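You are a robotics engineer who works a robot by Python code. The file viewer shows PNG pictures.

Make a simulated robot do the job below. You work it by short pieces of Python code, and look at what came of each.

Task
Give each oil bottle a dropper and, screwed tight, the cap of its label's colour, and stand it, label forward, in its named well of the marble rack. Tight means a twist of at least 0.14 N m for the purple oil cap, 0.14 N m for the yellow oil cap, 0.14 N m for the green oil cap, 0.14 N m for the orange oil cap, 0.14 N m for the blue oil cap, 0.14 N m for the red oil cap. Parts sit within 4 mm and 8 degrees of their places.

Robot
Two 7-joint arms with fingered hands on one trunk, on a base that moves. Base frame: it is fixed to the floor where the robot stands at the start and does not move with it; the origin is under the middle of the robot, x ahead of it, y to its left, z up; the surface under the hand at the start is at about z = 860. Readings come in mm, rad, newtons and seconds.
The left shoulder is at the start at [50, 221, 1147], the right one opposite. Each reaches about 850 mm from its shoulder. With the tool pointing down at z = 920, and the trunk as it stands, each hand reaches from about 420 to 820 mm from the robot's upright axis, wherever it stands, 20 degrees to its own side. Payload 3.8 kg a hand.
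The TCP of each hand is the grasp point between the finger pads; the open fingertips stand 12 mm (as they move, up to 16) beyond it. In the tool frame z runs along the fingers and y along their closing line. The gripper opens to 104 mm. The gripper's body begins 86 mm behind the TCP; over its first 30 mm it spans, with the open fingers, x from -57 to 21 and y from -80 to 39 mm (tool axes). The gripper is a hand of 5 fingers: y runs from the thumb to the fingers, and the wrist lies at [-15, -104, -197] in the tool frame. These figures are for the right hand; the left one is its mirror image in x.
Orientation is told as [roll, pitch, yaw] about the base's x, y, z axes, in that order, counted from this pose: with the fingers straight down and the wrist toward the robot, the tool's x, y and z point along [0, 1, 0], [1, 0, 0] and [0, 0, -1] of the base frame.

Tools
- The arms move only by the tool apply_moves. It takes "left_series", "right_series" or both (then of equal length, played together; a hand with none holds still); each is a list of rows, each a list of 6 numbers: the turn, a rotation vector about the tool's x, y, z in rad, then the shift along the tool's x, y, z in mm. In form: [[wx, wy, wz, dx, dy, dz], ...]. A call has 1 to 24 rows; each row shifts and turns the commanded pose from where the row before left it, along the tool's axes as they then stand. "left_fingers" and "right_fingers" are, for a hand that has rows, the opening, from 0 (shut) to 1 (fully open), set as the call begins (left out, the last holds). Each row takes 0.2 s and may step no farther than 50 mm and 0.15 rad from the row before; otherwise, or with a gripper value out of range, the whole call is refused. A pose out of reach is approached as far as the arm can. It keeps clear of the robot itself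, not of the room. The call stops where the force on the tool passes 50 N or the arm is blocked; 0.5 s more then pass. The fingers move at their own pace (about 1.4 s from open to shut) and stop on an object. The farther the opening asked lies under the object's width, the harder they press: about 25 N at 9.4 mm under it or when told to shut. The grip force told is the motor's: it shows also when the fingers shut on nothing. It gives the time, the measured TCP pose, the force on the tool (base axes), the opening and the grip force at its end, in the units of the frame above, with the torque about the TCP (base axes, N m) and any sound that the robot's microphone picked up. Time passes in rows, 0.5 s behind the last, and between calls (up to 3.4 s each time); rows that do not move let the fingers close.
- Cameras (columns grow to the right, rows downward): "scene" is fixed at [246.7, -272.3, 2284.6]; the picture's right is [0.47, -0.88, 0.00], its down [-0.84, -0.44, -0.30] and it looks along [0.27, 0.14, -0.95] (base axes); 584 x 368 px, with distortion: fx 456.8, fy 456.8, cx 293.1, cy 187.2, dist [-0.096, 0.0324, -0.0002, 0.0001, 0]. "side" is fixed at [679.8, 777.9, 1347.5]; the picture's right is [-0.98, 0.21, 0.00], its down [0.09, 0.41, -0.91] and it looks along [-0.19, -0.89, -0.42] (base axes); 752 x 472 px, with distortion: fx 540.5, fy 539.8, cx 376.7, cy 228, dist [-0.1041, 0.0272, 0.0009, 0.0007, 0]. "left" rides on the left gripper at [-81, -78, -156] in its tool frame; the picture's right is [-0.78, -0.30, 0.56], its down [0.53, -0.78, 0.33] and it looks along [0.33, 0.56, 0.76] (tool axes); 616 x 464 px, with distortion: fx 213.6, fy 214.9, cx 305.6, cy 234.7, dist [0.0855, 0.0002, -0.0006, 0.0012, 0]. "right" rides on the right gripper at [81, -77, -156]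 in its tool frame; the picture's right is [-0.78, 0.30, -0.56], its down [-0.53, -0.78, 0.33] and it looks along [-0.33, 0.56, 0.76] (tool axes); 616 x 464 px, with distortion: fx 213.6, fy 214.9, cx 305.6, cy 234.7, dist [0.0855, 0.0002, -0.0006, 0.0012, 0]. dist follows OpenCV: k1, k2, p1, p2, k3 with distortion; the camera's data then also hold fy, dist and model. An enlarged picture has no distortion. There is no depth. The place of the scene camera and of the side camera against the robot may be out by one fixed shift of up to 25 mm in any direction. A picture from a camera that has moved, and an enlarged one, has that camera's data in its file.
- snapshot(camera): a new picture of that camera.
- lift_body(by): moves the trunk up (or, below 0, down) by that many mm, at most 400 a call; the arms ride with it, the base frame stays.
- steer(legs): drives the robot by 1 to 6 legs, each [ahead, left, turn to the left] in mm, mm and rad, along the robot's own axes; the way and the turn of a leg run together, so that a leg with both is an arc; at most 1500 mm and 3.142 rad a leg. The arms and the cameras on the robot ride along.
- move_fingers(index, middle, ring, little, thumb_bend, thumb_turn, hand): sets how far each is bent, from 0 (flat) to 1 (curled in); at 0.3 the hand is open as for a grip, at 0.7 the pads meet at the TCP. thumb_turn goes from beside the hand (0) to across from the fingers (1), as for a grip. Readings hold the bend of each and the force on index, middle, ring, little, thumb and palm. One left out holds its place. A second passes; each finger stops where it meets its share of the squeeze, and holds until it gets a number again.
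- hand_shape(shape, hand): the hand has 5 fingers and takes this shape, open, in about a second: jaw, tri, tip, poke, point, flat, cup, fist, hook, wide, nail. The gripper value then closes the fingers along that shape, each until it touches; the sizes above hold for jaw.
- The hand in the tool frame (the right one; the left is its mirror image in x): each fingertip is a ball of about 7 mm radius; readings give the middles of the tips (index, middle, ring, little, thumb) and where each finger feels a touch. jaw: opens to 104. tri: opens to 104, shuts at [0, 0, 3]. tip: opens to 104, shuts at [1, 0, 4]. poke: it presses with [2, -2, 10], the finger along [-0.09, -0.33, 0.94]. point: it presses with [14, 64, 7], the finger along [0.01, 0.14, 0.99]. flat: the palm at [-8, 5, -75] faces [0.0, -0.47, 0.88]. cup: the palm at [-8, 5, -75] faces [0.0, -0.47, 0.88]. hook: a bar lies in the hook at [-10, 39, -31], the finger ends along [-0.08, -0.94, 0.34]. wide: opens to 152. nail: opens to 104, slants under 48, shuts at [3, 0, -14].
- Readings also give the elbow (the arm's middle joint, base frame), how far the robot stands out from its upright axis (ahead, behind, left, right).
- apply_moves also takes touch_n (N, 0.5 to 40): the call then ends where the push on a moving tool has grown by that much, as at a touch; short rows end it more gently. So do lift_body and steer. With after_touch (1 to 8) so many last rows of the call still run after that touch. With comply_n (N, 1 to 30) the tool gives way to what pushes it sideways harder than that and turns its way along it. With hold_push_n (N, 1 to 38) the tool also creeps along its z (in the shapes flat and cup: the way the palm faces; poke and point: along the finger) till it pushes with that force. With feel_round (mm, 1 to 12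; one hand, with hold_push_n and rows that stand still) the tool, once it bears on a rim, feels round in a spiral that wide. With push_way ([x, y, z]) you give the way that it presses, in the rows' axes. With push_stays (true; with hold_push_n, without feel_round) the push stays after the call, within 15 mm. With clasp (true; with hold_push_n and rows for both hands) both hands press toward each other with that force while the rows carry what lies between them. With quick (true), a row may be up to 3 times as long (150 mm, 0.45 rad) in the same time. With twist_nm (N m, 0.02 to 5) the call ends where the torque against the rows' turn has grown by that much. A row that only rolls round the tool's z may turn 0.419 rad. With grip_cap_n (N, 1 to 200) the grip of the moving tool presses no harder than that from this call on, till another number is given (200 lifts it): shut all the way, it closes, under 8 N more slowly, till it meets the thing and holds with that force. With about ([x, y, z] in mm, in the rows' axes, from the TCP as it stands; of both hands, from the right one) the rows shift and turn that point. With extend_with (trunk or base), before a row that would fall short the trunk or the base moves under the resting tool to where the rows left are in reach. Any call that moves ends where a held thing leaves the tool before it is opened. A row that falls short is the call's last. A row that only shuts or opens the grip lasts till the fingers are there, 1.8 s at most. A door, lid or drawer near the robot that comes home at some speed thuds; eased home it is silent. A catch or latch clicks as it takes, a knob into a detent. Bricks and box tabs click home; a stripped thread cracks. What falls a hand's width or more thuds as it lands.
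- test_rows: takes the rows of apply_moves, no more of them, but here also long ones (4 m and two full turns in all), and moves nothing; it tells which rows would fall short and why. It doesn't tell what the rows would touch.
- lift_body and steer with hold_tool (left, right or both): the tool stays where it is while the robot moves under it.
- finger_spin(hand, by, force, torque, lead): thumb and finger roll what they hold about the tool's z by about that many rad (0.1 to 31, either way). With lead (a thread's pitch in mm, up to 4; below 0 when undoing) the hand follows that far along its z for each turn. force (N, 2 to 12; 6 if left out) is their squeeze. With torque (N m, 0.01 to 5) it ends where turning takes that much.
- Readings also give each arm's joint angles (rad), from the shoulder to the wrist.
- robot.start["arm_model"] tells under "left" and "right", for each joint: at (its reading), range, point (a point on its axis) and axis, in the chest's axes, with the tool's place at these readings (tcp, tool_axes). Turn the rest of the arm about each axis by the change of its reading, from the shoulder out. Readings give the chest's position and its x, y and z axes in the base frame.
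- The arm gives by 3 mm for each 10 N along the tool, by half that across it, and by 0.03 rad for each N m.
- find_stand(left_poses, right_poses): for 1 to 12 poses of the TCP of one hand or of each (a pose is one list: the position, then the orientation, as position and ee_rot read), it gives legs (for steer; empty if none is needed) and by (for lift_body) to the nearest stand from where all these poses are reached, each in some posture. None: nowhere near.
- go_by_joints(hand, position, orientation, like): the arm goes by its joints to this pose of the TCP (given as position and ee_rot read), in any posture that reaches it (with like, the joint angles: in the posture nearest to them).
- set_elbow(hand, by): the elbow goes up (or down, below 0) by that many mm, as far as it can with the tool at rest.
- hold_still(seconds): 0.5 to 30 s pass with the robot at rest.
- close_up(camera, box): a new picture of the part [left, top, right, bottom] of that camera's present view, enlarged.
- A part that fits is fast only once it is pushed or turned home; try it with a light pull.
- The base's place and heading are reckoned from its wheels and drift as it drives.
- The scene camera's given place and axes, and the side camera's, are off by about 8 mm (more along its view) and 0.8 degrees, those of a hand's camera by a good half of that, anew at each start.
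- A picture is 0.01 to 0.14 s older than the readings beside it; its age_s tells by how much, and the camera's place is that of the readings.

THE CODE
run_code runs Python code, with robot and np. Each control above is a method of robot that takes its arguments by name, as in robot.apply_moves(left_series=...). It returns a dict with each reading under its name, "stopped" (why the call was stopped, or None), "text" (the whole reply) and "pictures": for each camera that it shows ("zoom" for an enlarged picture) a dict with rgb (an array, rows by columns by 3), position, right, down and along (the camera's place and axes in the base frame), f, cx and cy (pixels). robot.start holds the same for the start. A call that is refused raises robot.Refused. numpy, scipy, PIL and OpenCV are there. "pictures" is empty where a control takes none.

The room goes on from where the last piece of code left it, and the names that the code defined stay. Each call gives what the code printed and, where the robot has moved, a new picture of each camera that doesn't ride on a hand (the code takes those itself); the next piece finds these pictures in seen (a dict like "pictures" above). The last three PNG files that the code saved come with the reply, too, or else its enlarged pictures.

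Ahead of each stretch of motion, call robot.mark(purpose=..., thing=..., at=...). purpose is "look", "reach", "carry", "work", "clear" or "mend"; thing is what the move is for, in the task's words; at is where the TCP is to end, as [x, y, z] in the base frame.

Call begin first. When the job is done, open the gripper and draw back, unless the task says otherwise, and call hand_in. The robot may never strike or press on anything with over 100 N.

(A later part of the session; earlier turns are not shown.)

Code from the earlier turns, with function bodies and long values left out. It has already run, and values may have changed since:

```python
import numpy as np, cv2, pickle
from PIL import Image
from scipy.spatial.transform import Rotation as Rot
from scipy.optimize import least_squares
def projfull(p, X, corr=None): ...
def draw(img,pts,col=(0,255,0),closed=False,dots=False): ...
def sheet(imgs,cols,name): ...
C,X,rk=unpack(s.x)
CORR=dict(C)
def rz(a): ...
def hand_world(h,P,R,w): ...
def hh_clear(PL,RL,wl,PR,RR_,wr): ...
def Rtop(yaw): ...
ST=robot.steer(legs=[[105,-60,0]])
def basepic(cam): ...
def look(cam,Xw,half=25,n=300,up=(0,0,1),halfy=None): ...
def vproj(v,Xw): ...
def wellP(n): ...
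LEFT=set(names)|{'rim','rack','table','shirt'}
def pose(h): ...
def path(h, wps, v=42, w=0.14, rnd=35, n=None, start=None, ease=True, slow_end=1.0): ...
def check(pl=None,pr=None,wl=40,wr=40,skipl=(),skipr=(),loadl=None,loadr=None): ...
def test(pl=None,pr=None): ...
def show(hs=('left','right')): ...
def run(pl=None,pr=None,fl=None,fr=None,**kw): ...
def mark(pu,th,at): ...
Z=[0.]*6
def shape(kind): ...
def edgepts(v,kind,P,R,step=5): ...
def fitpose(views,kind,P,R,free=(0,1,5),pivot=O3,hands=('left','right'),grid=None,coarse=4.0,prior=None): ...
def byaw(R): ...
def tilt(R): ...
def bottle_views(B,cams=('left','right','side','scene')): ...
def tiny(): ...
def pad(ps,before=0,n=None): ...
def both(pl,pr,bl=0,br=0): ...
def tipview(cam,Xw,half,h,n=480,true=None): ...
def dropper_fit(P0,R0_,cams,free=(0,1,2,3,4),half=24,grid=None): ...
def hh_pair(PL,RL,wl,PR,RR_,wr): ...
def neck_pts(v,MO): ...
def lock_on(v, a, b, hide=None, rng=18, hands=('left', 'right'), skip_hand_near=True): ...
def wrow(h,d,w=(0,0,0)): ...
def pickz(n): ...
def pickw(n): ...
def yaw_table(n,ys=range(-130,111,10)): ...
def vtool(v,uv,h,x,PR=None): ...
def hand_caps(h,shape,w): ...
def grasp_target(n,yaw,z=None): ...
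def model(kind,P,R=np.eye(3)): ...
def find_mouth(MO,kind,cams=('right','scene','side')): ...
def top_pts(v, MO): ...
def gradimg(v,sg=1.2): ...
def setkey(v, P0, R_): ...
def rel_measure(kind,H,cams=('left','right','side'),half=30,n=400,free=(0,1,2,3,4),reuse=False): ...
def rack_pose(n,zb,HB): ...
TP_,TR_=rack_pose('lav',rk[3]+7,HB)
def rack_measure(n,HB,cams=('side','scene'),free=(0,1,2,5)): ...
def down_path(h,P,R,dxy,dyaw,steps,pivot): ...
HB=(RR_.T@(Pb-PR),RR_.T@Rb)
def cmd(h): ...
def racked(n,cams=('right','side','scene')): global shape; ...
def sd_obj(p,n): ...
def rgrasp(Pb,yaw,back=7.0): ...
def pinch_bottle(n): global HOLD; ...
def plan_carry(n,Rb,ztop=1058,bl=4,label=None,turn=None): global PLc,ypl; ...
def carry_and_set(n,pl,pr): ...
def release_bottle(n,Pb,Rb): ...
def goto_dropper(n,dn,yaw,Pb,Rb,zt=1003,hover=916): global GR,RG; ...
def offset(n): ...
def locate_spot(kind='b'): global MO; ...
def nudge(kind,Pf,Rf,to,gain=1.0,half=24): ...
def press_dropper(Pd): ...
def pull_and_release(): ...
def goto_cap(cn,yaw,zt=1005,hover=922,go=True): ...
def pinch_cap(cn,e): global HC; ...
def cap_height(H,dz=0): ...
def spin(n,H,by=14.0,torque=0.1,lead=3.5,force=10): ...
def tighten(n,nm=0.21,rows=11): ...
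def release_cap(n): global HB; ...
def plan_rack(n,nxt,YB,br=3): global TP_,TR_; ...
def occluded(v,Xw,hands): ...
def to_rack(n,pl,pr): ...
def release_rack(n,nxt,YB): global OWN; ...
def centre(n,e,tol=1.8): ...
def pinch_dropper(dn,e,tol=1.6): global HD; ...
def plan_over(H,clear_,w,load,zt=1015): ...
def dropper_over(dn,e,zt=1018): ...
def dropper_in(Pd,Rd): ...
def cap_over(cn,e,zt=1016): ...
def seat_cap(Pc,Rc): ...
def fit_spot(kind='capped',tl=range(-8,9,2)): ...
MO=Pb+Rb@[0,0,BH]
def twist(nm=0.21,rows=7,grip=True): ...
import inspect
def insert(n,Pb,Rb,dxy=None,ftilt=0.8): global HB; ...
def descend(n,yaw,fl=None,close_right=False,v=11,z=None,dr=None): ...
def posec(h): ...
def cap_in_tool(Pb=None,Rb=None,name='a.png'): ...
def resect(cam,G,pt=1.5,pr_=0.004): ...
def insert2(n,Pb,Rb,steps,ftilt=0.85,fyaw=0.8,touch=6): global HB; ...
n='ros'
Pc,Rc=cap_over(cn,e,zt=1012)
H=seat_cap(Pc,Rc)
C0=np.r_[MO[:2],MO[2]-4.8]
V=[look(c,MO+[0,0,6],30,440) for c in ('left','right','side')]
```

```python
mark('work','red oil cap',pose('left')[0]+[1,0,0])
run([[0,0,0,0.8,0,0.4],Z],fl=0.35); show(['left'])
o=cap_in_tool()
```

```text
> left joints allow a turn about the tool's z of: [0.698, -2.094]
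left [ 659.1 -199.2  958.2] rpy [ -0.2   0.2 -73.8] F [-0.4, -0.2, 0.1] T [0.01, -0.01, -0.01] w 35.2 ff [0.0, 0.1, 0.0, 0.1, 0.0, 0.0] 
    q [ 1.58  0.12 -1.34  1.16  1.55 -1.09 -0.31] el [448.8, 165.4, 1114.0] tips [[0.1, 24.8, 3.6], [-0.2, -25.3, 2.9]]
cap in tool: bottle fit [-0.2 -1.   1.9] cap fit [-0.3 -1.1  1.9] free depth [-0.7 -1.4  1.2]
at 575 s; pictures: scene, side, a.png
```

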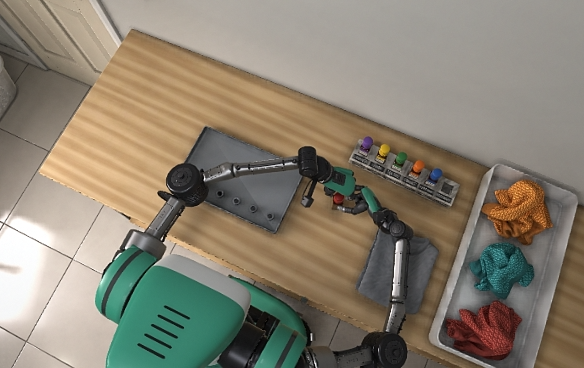

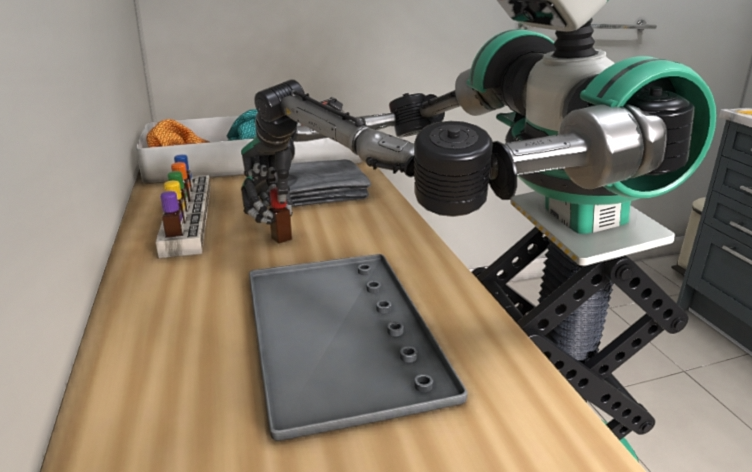

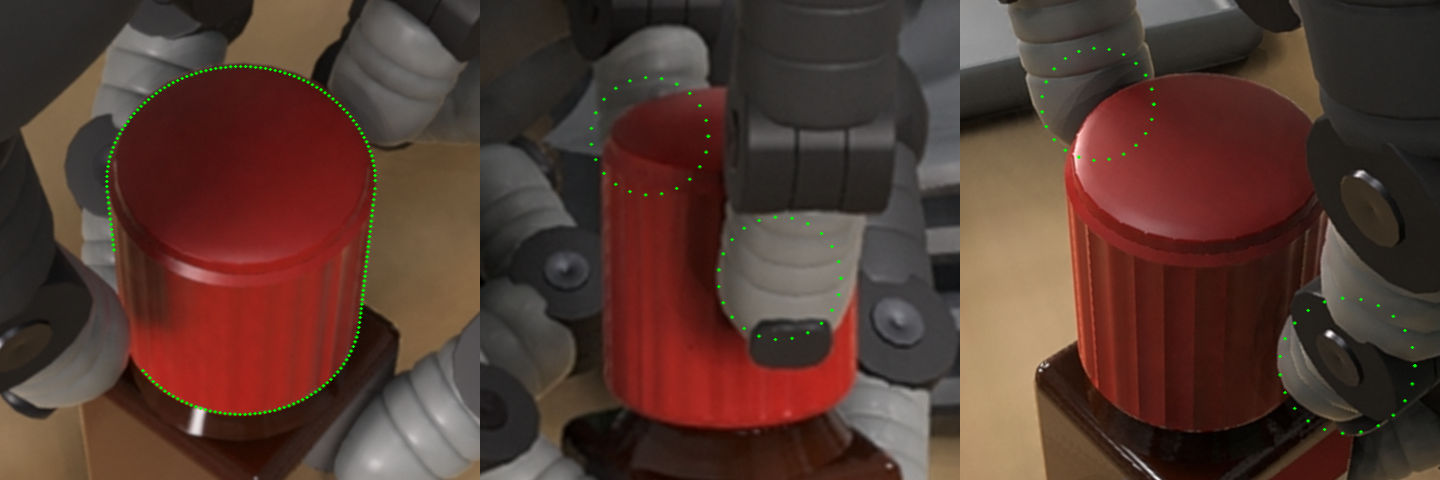

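```python
twist(nm=0.22,rows=8); print('heard' in ST['text'])
```

```text
before [1.3, -0.1, 0.1] [-0.02, -0.04, 0.09] [-0.01, 0.0, -0.07] 21.6 [22.0, 0.0, 0.1, 0.0, 21.4, 0.0] [-0.8, 16.9, 4.2] [-0.7, -18.6, 2.7]
  > left joints allow a turn about the tool's z of: [0.349, -2.443]
left [ 659.2 -198.1  957.2] rpy [  0.1   0.1 -94.3] F [1.3, 1.4, 0.0] T [-0.04, 0.03, 0.15] w 20.2 ff [23.3, 0.0, 0.0, 0.1, 24.4, 0.0] 
    q [ 1.57 -0.01 -1.25  0.89  1.72 -1.27 -0.83] el [447.0, 132.8, 1111.1] tips [[0.5, 18.1, 4.4], [-3.4, -19.0, 2.7]]
right [ 662.9 -205.7  913. ] rpy [56.  -0.1 22.1] F [-1.4, 0.2, -0.3] T [0.04, -0.1, -0.08] w 21.2 ff [10.2, 8.5, 0.0, 0.0, 20.6, 0.1] 
    q [ 0.94  0.89 -0.84  1.42  2.09 -0.95 -0.01] el [312.7, -492.2, 1023.0] tips [[8.1, 17.4, 4.0], [-9.2, 16.2, 3.4], [2.0, -24.7, 2.6]]
turned -20.45459328617038 asked 0.14
False
at 579 s; pictures: scene, side, a.png
```

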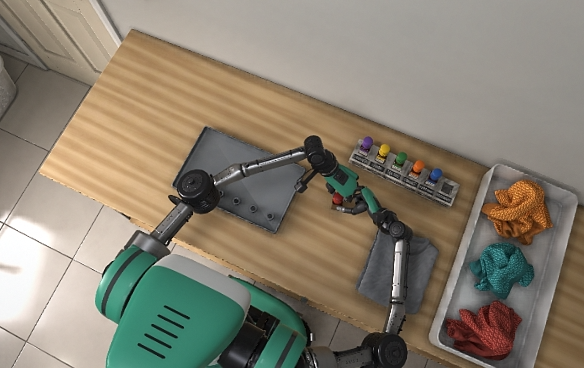

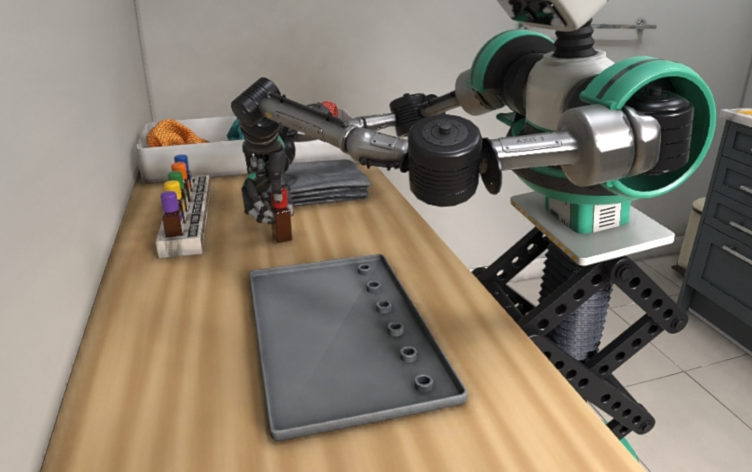

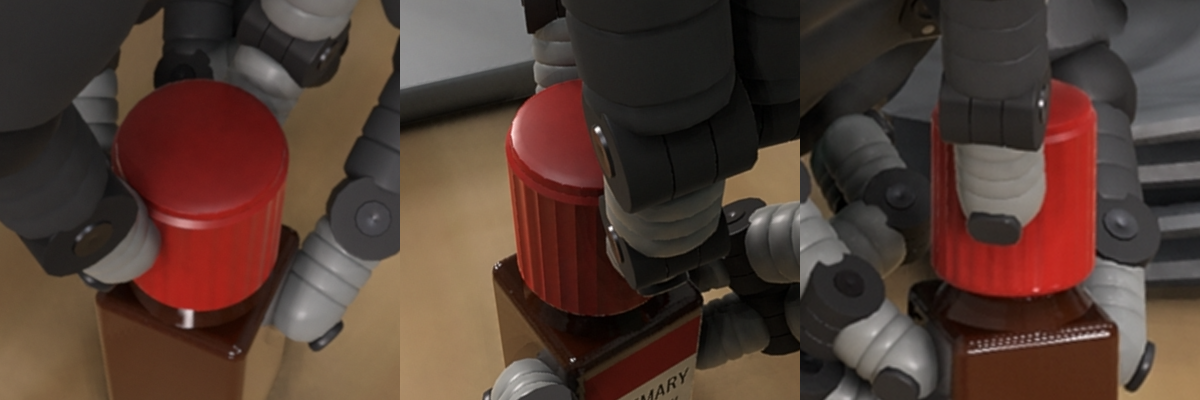

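```python
PL,RL_=cmd('left'); print([(y,round(hh_clear(PL,Rtop(y),22,*pose('right'),24),1)) for y in (-94,-100,-106,-112)])
tt=test([[0,0,0.04,0,0,0]]*6) if False else robot.test_rows(left_series=[[0,0,0.04,0,0,0]]*6)['text'].split('\n')[0]; print(tt)
assert 'every row' in tt and hh_clear(PL,Rtop(-108),22,*pose('right'),24)>5
run([[0,0,0.04,0,0,0]]*6,twist_nm=0.10); show(); print('heard' in ST['text'])
sheet([look(c,MO+[0,0,0],36,400)['rgb'] for c in ('left','right','side')],3,'a.png')
```

```text
[(-94, np.float64(17.2)), (-100, np.float64(16.3)), (-106, np.float64(15.7)), (-112, np.float64(15.4))]
every row is in reach
  > left joints allow a turn about the tool's z of: [0.0, -2.618]
left [ 658.  -198.3  957.9] rpy [  -0.3   -0.2 -107.8] F [0.9, -0.5, 0.6] T [-0.02, -0.05, 0.25] w 20.3 ff [24.3, 0.0, 0.0, 0.0, 24.2, 0.0] 
    q [ 1.65 -0.14 -1.36  0.6   1.95 -1.39 -1.19] el [443.6, 92.3, 1135.9] tips [[0.5, 18.1, 4.4], [-2.4, -19.0, 3.8]]
right [ 663.3 -205.1  911.7] rpy [56.   0.2 22. ] F [-0.8, -0.3, -0.1] T [0.01, -0.02, -0.26] w 20.9 ff [11.0, 8.9, 0.0, 0.0, 20.2, 0.0] 
    q [ 0.94  0.89 -0.85  1.42  2.09 -0.95 -0.01] el [314.2, -490.6, 1020.2] tips [[9.6, 16.2, 4.1], [-9.1, 16.8, 4.6], [1.4, -24.5, 2.8]]
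False
at 582 s; pictures: scene, side, a.png
```

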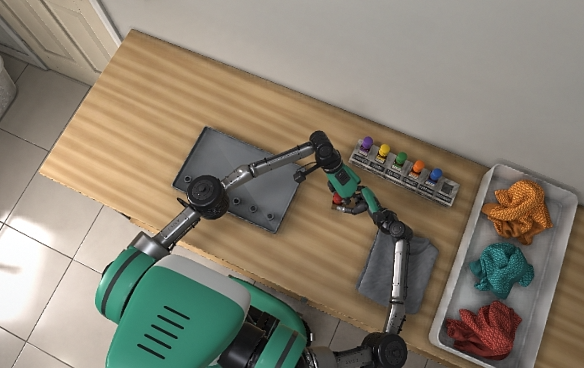

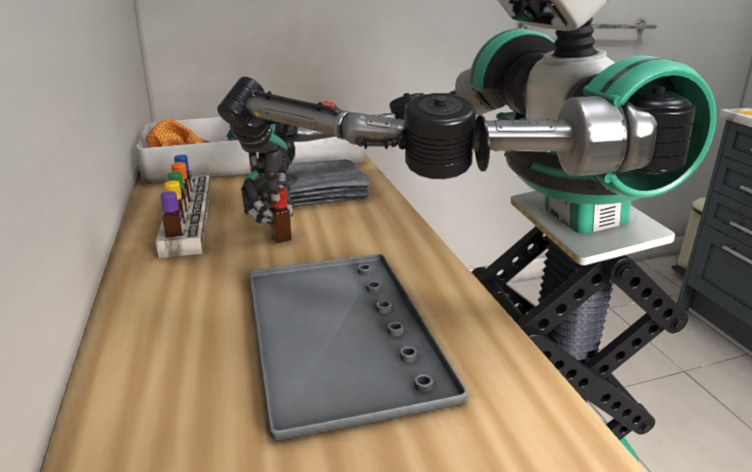

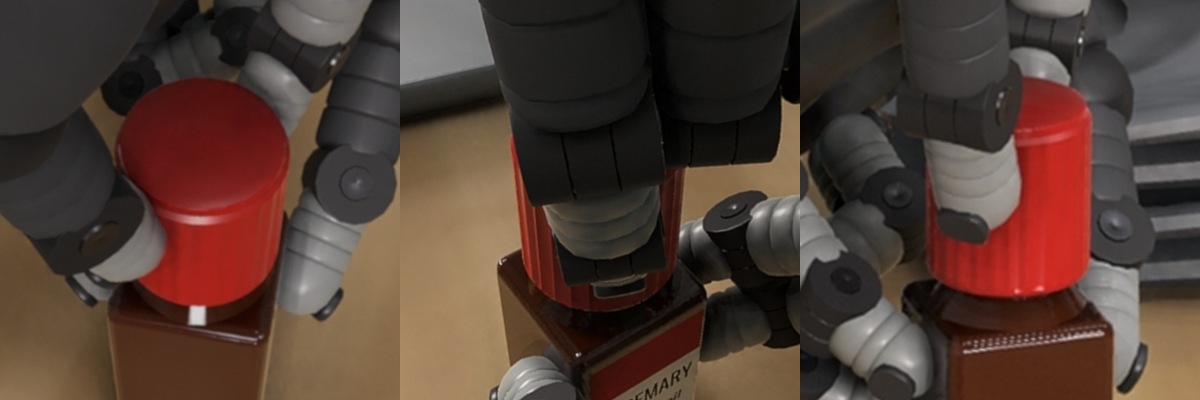

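```python
release_cap(n); Image.open('a.png').save('b.png')
YB=-40
pl,pr=plan_rack(n,None,YB)
b=basepic('scene')
def onz(uv,z):
    s=least_squares(lambda p: projfull(b,np.array([[p[0],p[1],z]]),CORR['scene'])[0]-uv,[700,-600]); return s.x.round(0)
for z in (860,940,1000): print(z,[onz(np.array(u,float),z) for u in ((488,172),(473,212),(452,272),(431,338))])
p,r=hand_world('right',TP_-[0,0,31],TR_,36); print('right hand least y at the well',(p[:,1]-r).min())
print('least y on the way',min((hand_world('right',P,R,27)[0][:,1]-hand_world('right',P,R,27)[1]).min() for P,R in pr))
v=look('scene',wellP('ros')+[0,-60,0],130,560,up=(1,0,0)); im=v['rgb'].copy(); draw(im,vproj(v,model('w',wellP('ros'))[0][0][[0,1,3,2]]),(0,255,255),True)
v2=look('scene',wellP('ros'),28,560,up=(1,0,0)); im2=v2['rgb'].copy(); draw(im2,vproj(v2,model('w',wellP('ros'))[0][0][[0,1,3,2]]),(0,255,255),True)
sheet([im,im2],2,'a.png')
```

```text
[ 657.835 -196.86   861.162] -68.16836349885021 [-0.3 -1.8] 0.5920073202672186
[-37.067  -1.425  35.783] [[7.8, 17.9, 4.0], [-8.2, 19.5, 4.0], [-25.3, -3.3, -66.6], [-38.1, -5.5, -70.3], [-1.0, -21.5, 2.6]]
rack pose [ 854.484 -491.272  951.848] [ 54.435   1.092 -88.359]
{'left': (86.2, 'table', 0.0), 'right': (10.8, 'in_pep', 20.0), 'right load': (7.0, 'rack', 20.0), 'hands': (9.9, 0.0), 'rows': 21}
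every row is in reach
thumb room going in [np.float64(10.8), np.float64(10.8), np.float64(7.0), np.float64(4.5)] rack 9.0
860 [array([ 995., -595.]), array([ 842., -600.]), array([ 631., -612.]), array([ 420., -632.])]
940 [array([ 953., -577.]), array([ 809., -581.]), array([ 610., -593.]), array([ 411., -612.])]
1000 [array([ 922., -563.]), array([ 784., -568.]), array([ 594., -578.]), array([ 404., -597.])]
right hand least y at the well -548.846216240276
least y on the way -554.38109859588
at 584 s; pictures: scene, side, b.png, a.png
```

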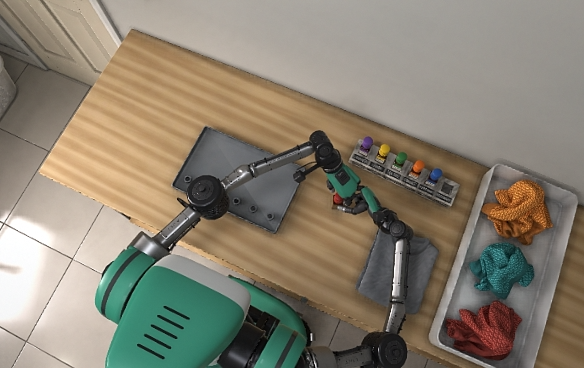

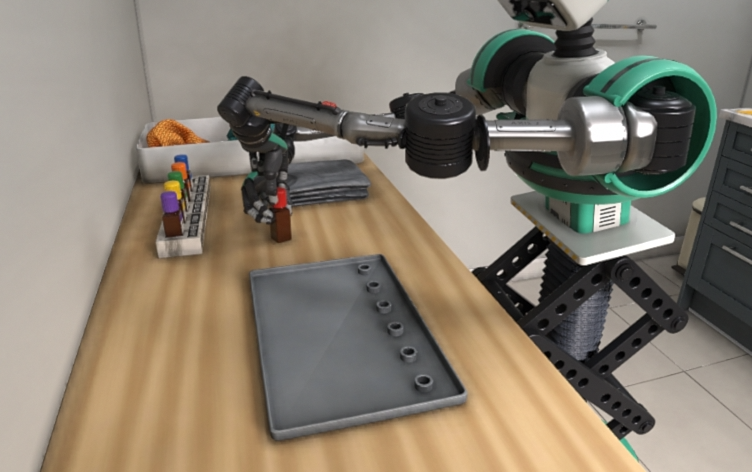

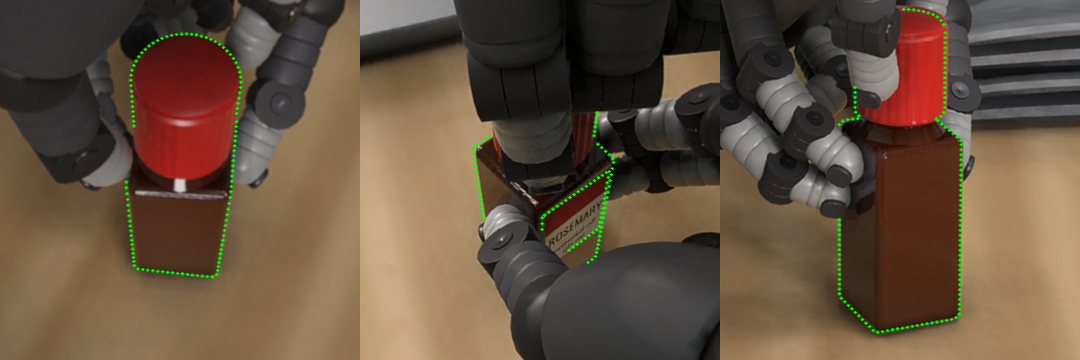

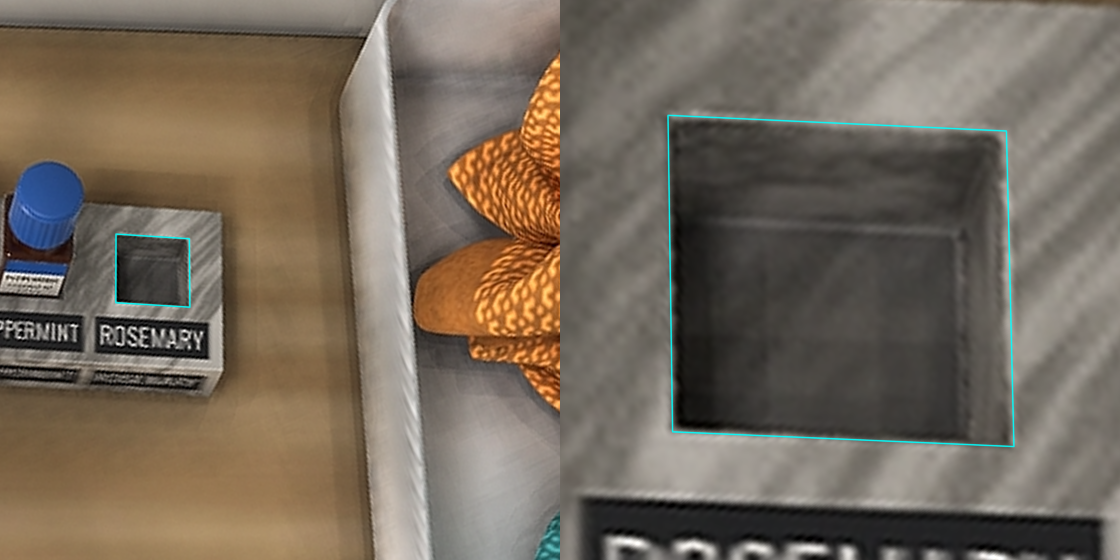

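```python
Pb,Rb=to_rack(n,pl,pr)
Pb6,Rb6=rack_measure(n,HB,free=(0,1,2,3,4,5))
```

```text
left off aim [0.3 0.5 0. ] [ 0.33 -0.05 -0.28]
right off aim [ 0.4  0.6 -1.4] [ 0.12 -0.17 -0.05]
  > left joints allow a turn about the tool's z of: [2.793, -3.142]
  > right joints allow a turn about the tool's z of: [1.396, -1.396]
left [ 600.3  120.5 1060. ] rpy [  0.3   0.2 -40.3] F [-0.2, 0.1, 0.0] T [0.0, 0.03, 0.0] w 38.6 ff [0.0, 0.1, 0.1, 0.0, 0.0, 0.1] 
    q [ 1.92  1.16 -1.48  1.98  1.67 -1.16  0.15] el [297.0, 416.0, 1181.8] tips [[-0.3, 27.6, 3.2], [0.1, -27.2, 2.7]]
right [ 854.9 -490.7  950.4] rpy [ 54.6   1.2 -88.4] F [-0.9, 0.0, -0.4] T [0.04, 0.01, 0.03] w 22.1 ff [10.6, 8.4, 0.0, 0.0, 19.0, 0.0] 
    q [ 1.12  0.73 -0.84  1.2   0.11 -1.13  2.35] el [361.7, -458.2, 1036.0] tips [[7.8, 18.0, 3.8], [-8.2, 19.5, 4.0], [0.2, -22.4, 2.5]]
foot - well [ 1.4 -0.5  5.7] by reading [0.6 0.7 5.6] yaw off -0.1 tilt [-0.2 -0.1] 0.5
foot - well [0.8 1.9 6.7] by reading [0.6 0.7 5.6] yaw off 1.0 tilt [ 0.4 -2.5] 0.59
at 588 s; pictures: scene, side, a.png
```

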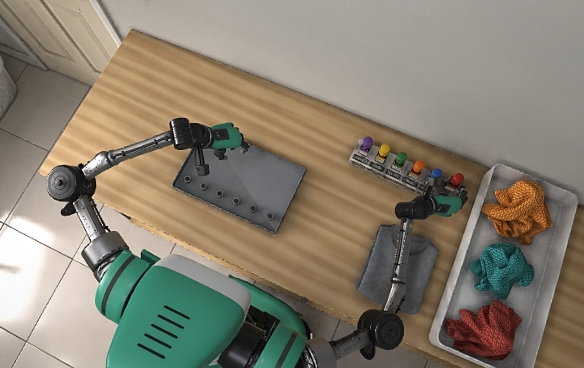

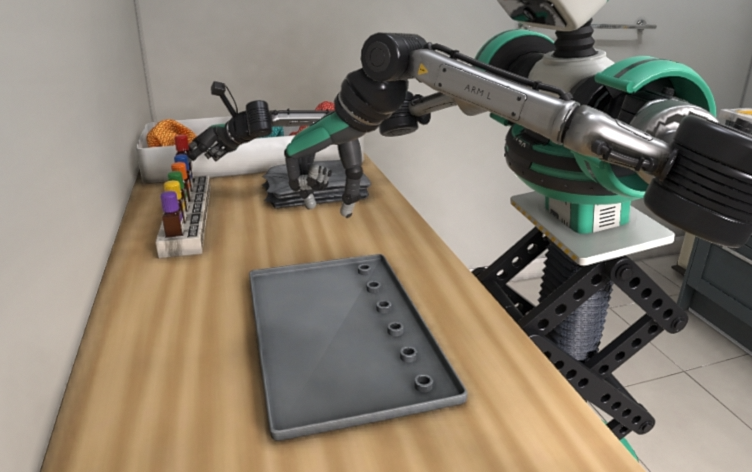

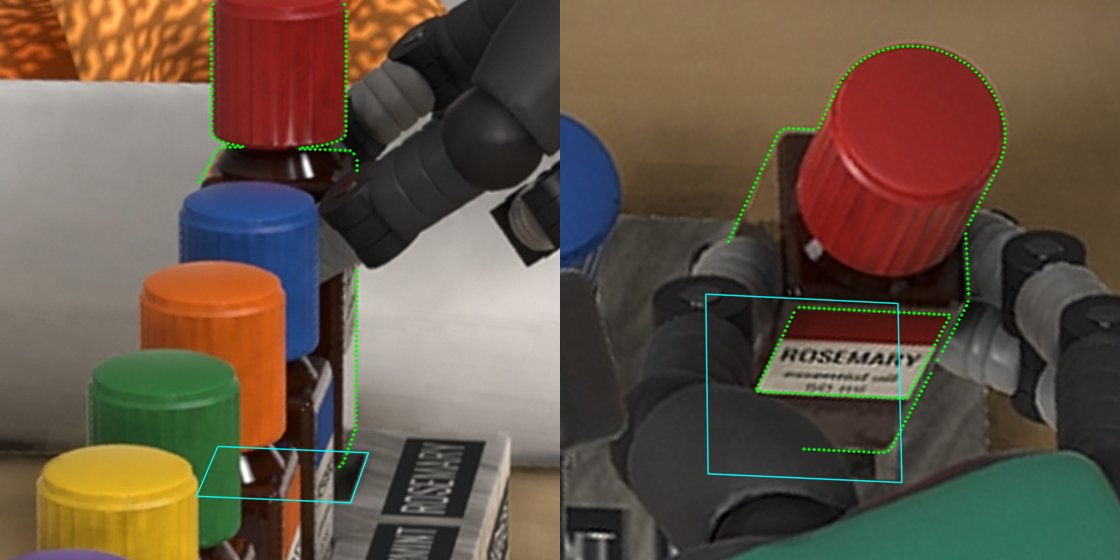

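```python
Pb7,Rb7=rack_measure(n,(pose('right')[1].T@(Pb6-pose('right')[0]),pose('right')[1].T@Rb6),cams=('side','scene','right'),free=(0,1,2,3,4,5))
v=look('right',Pb6+[0,0,55],60,560); P8,R8,sc,im=fitpose([v],'capped',Pb6,Rb6,free=(0,1,2,3,4,5),pivot=np.array([0,0,55.]),grid=[[-2,0,2]]*3+[[0]]*3,coarse=3.0)
print('right alone',(P8-wellP(n)).round(1),round((byaw(R8)-np.degrees(rk[2]))%360-180,1),tilt(R8),sc)
```

```text
foot - well [0.8 1.9 6.6] by reading [0.8 1.9 6.7] yaw off 1.6 tilt [ 0.4 -2.6] 0.56
right alone [0.  3.3 6.2] 2.6 [ 1.4 -3.8] 0.5801042182290193
at 588 s; pictures: a.png
```

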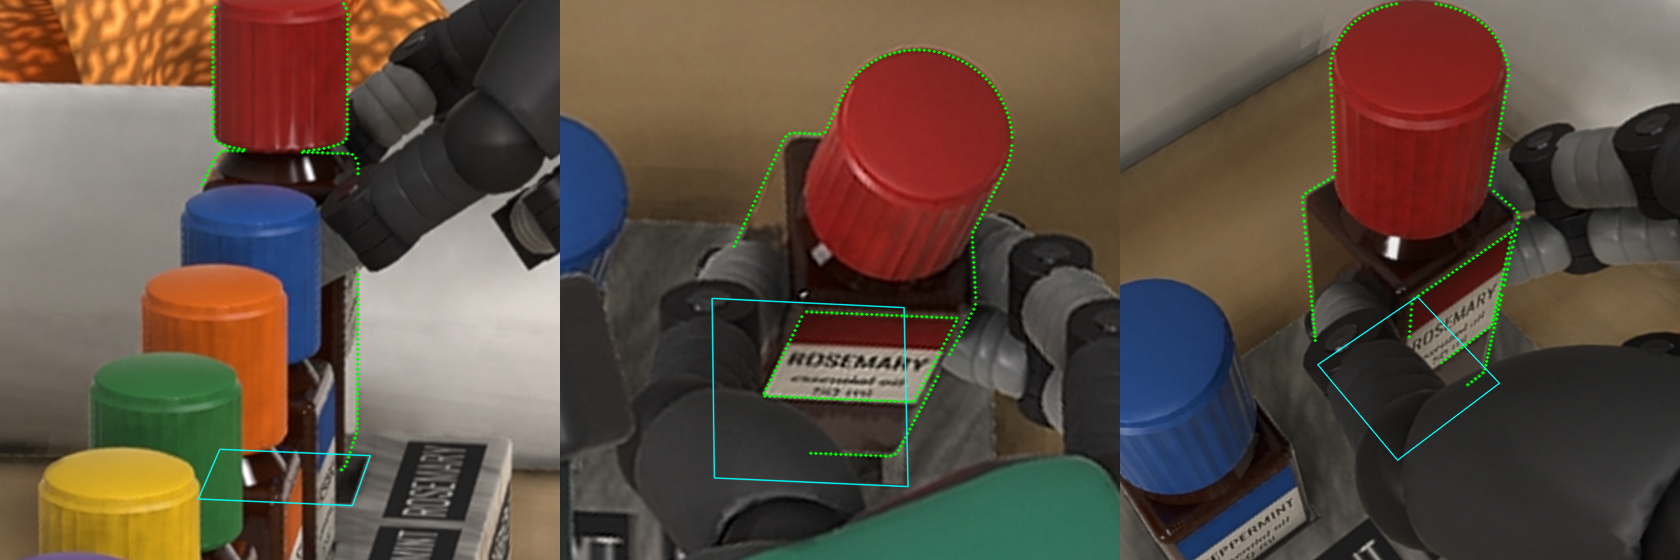

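```python
Pm=(Pb6+Pb7)/2+[0,0.15,0]; Rm=Rot.from_matrix([Rb6,Rb7]).mean().as_matrix()
mark('carry','rosemary oil bottle',pose('right')[0]+[-1,0,-30])
dep=insert2(n,Pm,Rm,[1,2,2.5,3,4,5,5,4,3,2,2,2,2],ftilt=0.95)
```

```text
first row [-0.04   0.005 -0.025 -1.423 -0.224 -0.402] room (np.float64(4.731152212156289), 'in_pep') (np.float64(9.296170386861434), 'rack')
STOPPED: stopped in row 13 (right hand): the force on the tool changed by as much as was asked; the commanded pose now lies on the row's line, as far along as the tool got
  > right joints allow a turn about the tool's z of: [1.396, -1.396]
  > stopped in row 13 (right hand): the force on the tool changed by as much as was asked; the commanded pose now lies on the row's line, as far along as the tool got
right [ 853.2 -490.7  922.4] rpy [ 54.9  -1.4 -89.6] F [0.4, 0.3, 0.6] T [-0.01, 0.01, 0.01] w 22.6 ff [10.7, 9.7, 0.0, 0.1, 20.4, 0.1] 
    q [ 1.1   0.71 -0.9   1.16  0.03 -1.11  2.44] el [358.8, -456.5, 1023.0] tips [[7.8, 18.0, 3.8], [-10.0, 17.2, 3.8], [0.2, -22.4, 2.5]]
depth -21.446429528190492
at 591 s; pictures: scene, side, a.png
```

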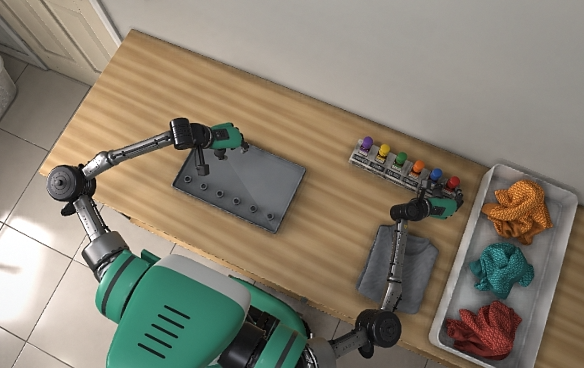

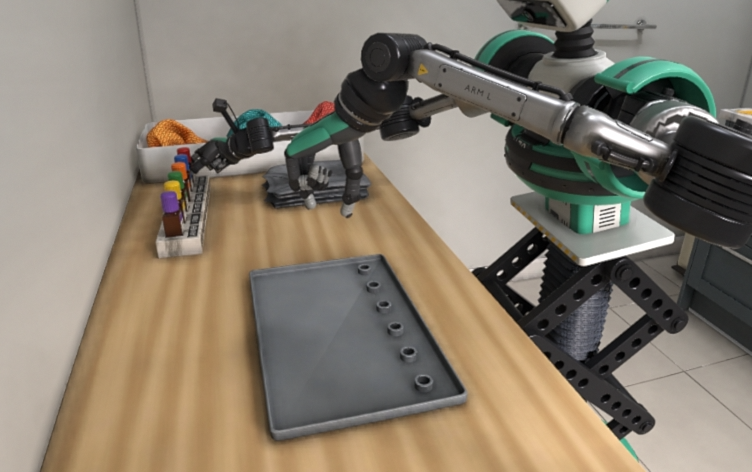

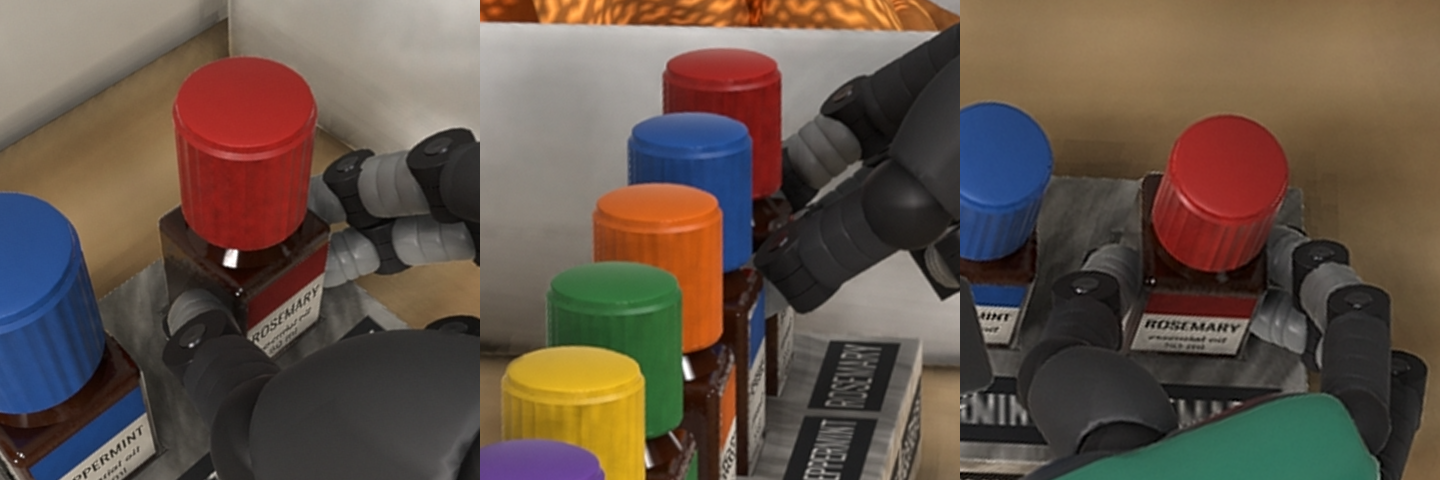

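```python
PR,RR_=cmd('right'); END=np.array([700,-440,1050.])
pr=path('right',[(PR-RR_[:,2]*70,RR_),(END,RR_)],v=30,rnd=30,start=(PR,RR_)); pr.append(pr[-1])
LEFT.add('in_ros'); c=check(None,pr,wr=36,skipr=['in_ros']); tt=test(None,pr).split('\n')[0]; print(c,tt); assert 'every row' in tt
mark('clear','rosemary oil bottle',END)
run(None,[Z],fr=0.35); print(ST['right_grip_width'],ST['right_finger forces'],ST['right_force'])
assert max(ST['right_finger forces'])<1
run(None,pr); show()
OWN='ros'; ims=racked('ros'); OWN=None; sheet(ims,3,'a.png')
```

```text
{'right': (1.6, 'in_pep', 0.0), 'hands': (377.1, 10.0), 'rows': 11} every row is in reach
36.5 [0.1, 0.0, 0.0, 0.0, 0.0, 0.0] [-0.1, 0.4, 0.7]
right off aim [0.7 0.3 1.6] [-0.    0.06 -0.06]
  > right joints allow a turn about the tool's z of: [1.047, -1.92]
left [ 600.1  120.5 1060. ] rpy [  0.3   0.2 -40.3] F [0.0, 0.3, 0.1] T [0.0, 0.01, -0.02] w 38.6 ff [0.0, 0.1, 0.0, 0.0, 0.1, 0.0] 
    q [ 1.93  1.16 -1.48  1.98  1.67 -1.16  0.15] el [294.2, 419.6, 1180.7] tips [[-0.3, 27.6, 3.2], [0.1, -27.2, 2.7]]
right [ 700.7 -439.7 1051.6] rpy [ 54.8  -1.4 -89.7] F [1.0, 0.5, -0.4] T [-0.02, 0.0, 0.01] w 35.8 ff [0.0, 0.0, 0.0, 0.1, 0.0, 0.0] 
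    q [ 0.98  1.1  -0.72  2.04  0.25 -1.65  2.44] el [279.2, -532.5, 1060.7] tips [[8.5, 25.6, 4.6], [-9.3, 25.1, 5.2], [-0.3, -26.2, 2.5]]
ros foot - well [ -0.8   1.2 -22.9] yaw off 0.4 tilt [ 0.3 -0.9] 0.58
at 595 s; pictures: scene, side, a.png
```

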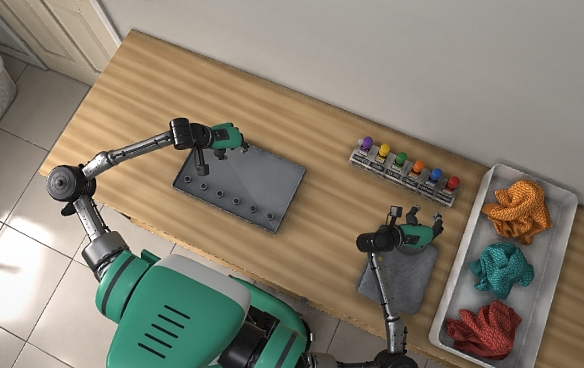

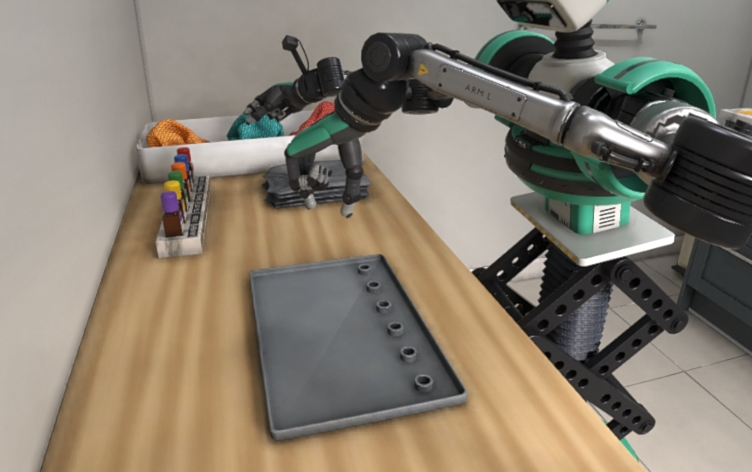

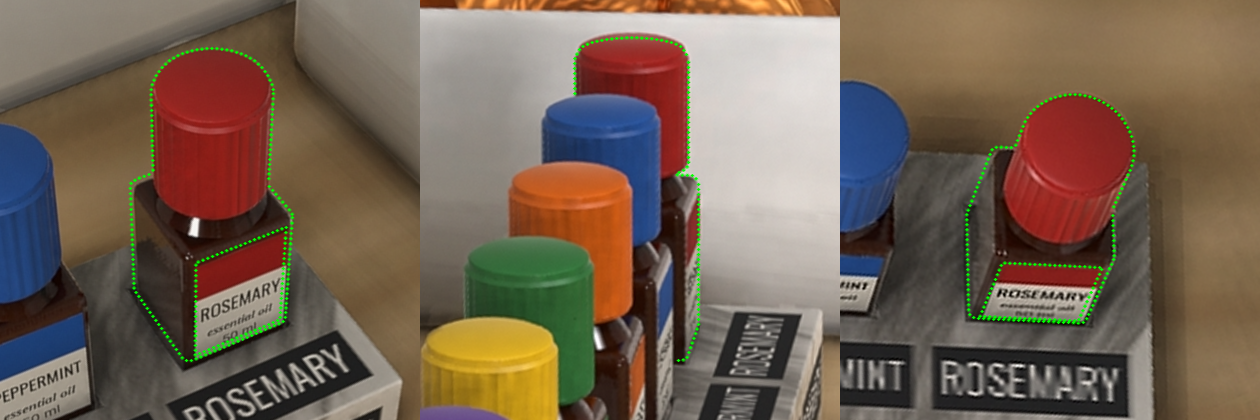

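```python
for k in ('lav','lem','tea','ora','pep','ros'):
    OWN=k; racked(k,cams=('side','scene') if k in ('lav',) else ('right','side','scene')); OWN=None
C=(wellP('tea')+wellP('ora'))/2+[0,0,25]
a=look('scene',C,200,1400,up=(1,0,0),halfy=75)['rgb']; b_=look('right',C,230,1400,halfy=110)['rgb']
Image.fromarray(np.vstack([a,b_])).save('a.png')
s0=robot.start['pictures']; now={c:robot.snapshot(camera=c)['pictures'][c]['rgb'] for c in ('scene','side')}
Image.fromarray(np.hstack([s0['scene']['rgb'],now['scene']])).save('b.png')
Image.fromarray(np.hstack([s0['side']['rgb'],now['side']])).save('c.png')
```

```text
lav foot - well [ -0.1   0.4 -23.5] yaw off 0.1 tilt [ 0.4 -0.2] 0.66
lem foot - well [ -0.    0.8 -21.9] yaw off 0.6 tilt [ 0.3 -0. ] 0.75
tea foot - well [  0.1   1.6 -22.8] yaw off 0.5 tilt [0.2 0. ] 0.63
ora foot - well [ -1.    1.1 -22.5] yaw off 0.9 tilt [ 0.2 -0.3] 0.65
pep foot - well [ -1.5   1.2 -23.1] yaw off -0.1 tilt [ 0.9 -0.8] 0.64
ros foot - well [ -0.8   1.2 -22.9] yaw off 0.4 tilt [ 0.3 -0.9] 0.58
at 595 s; pictures: a.png, b.png, c.png
```

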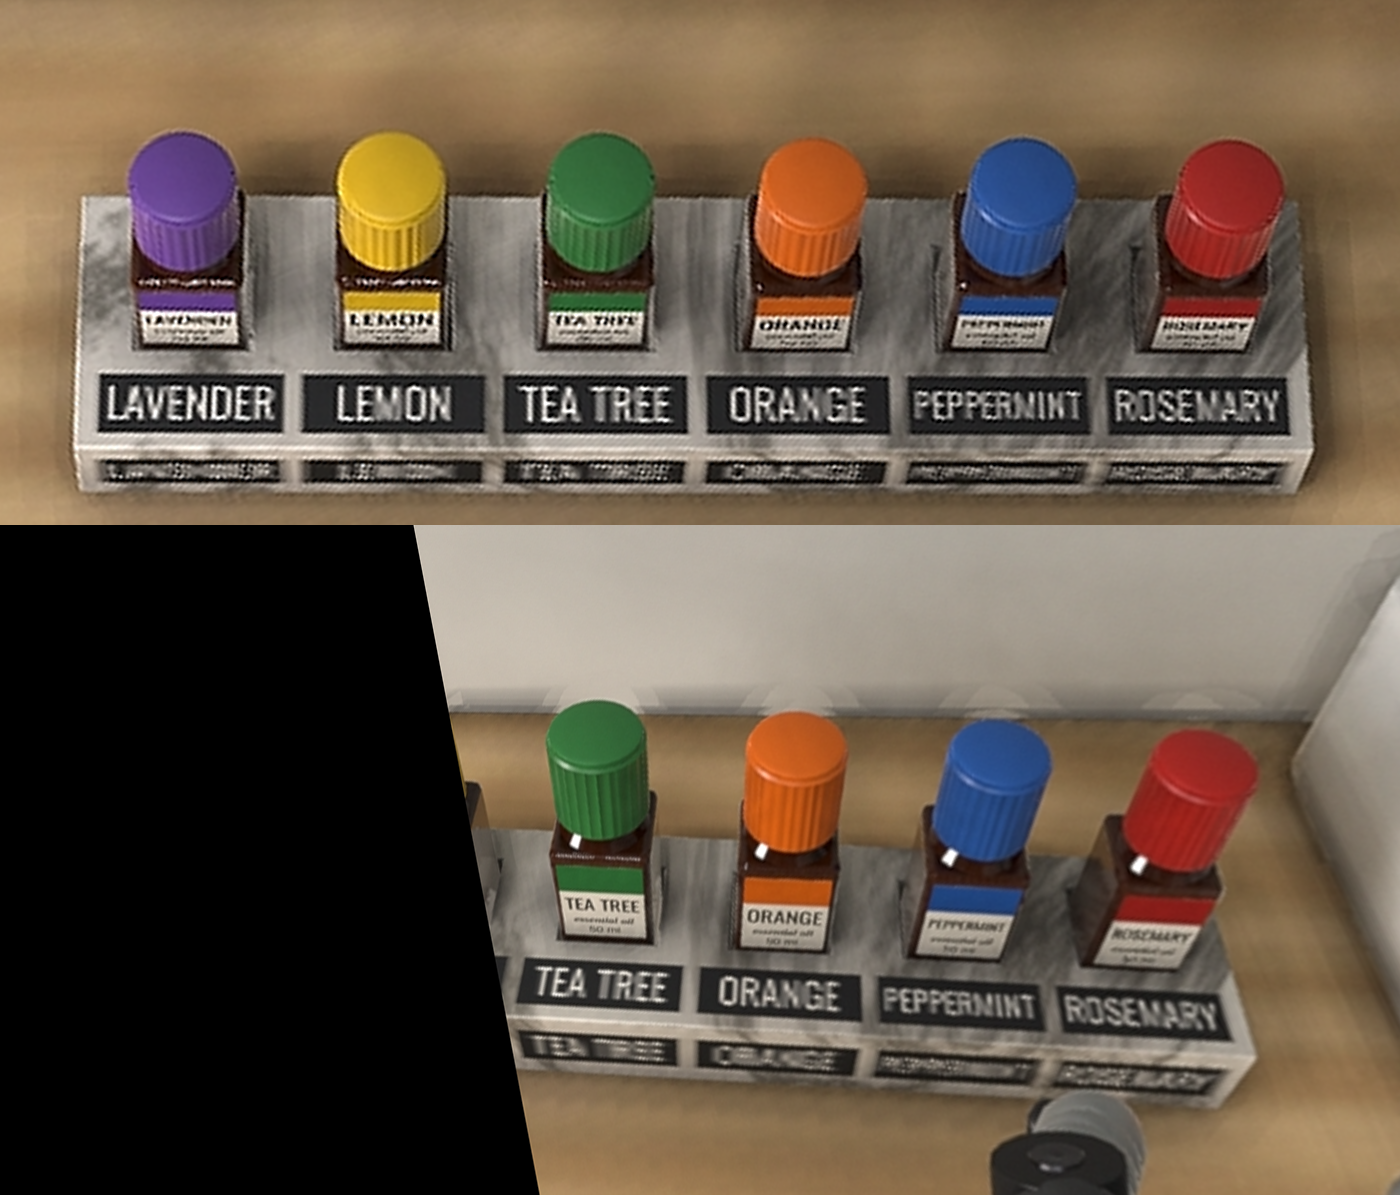

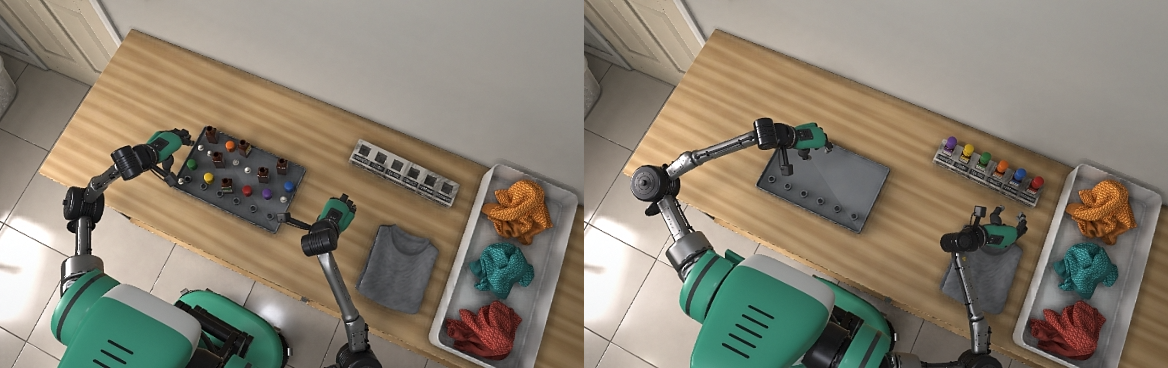

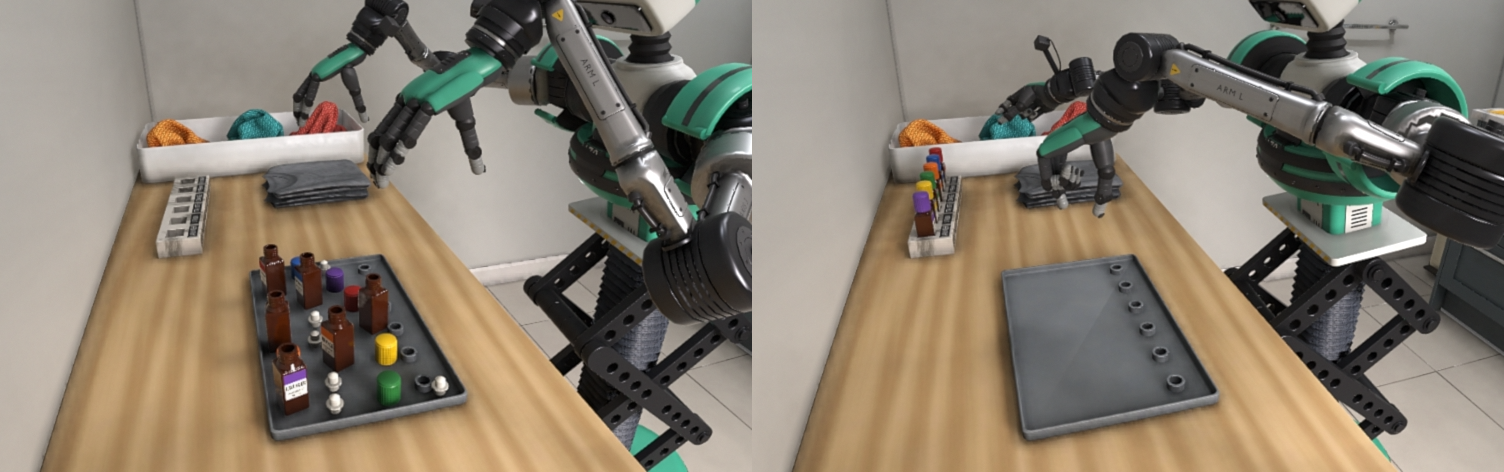

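Request:
hand_in()

```text
Handed in.
```

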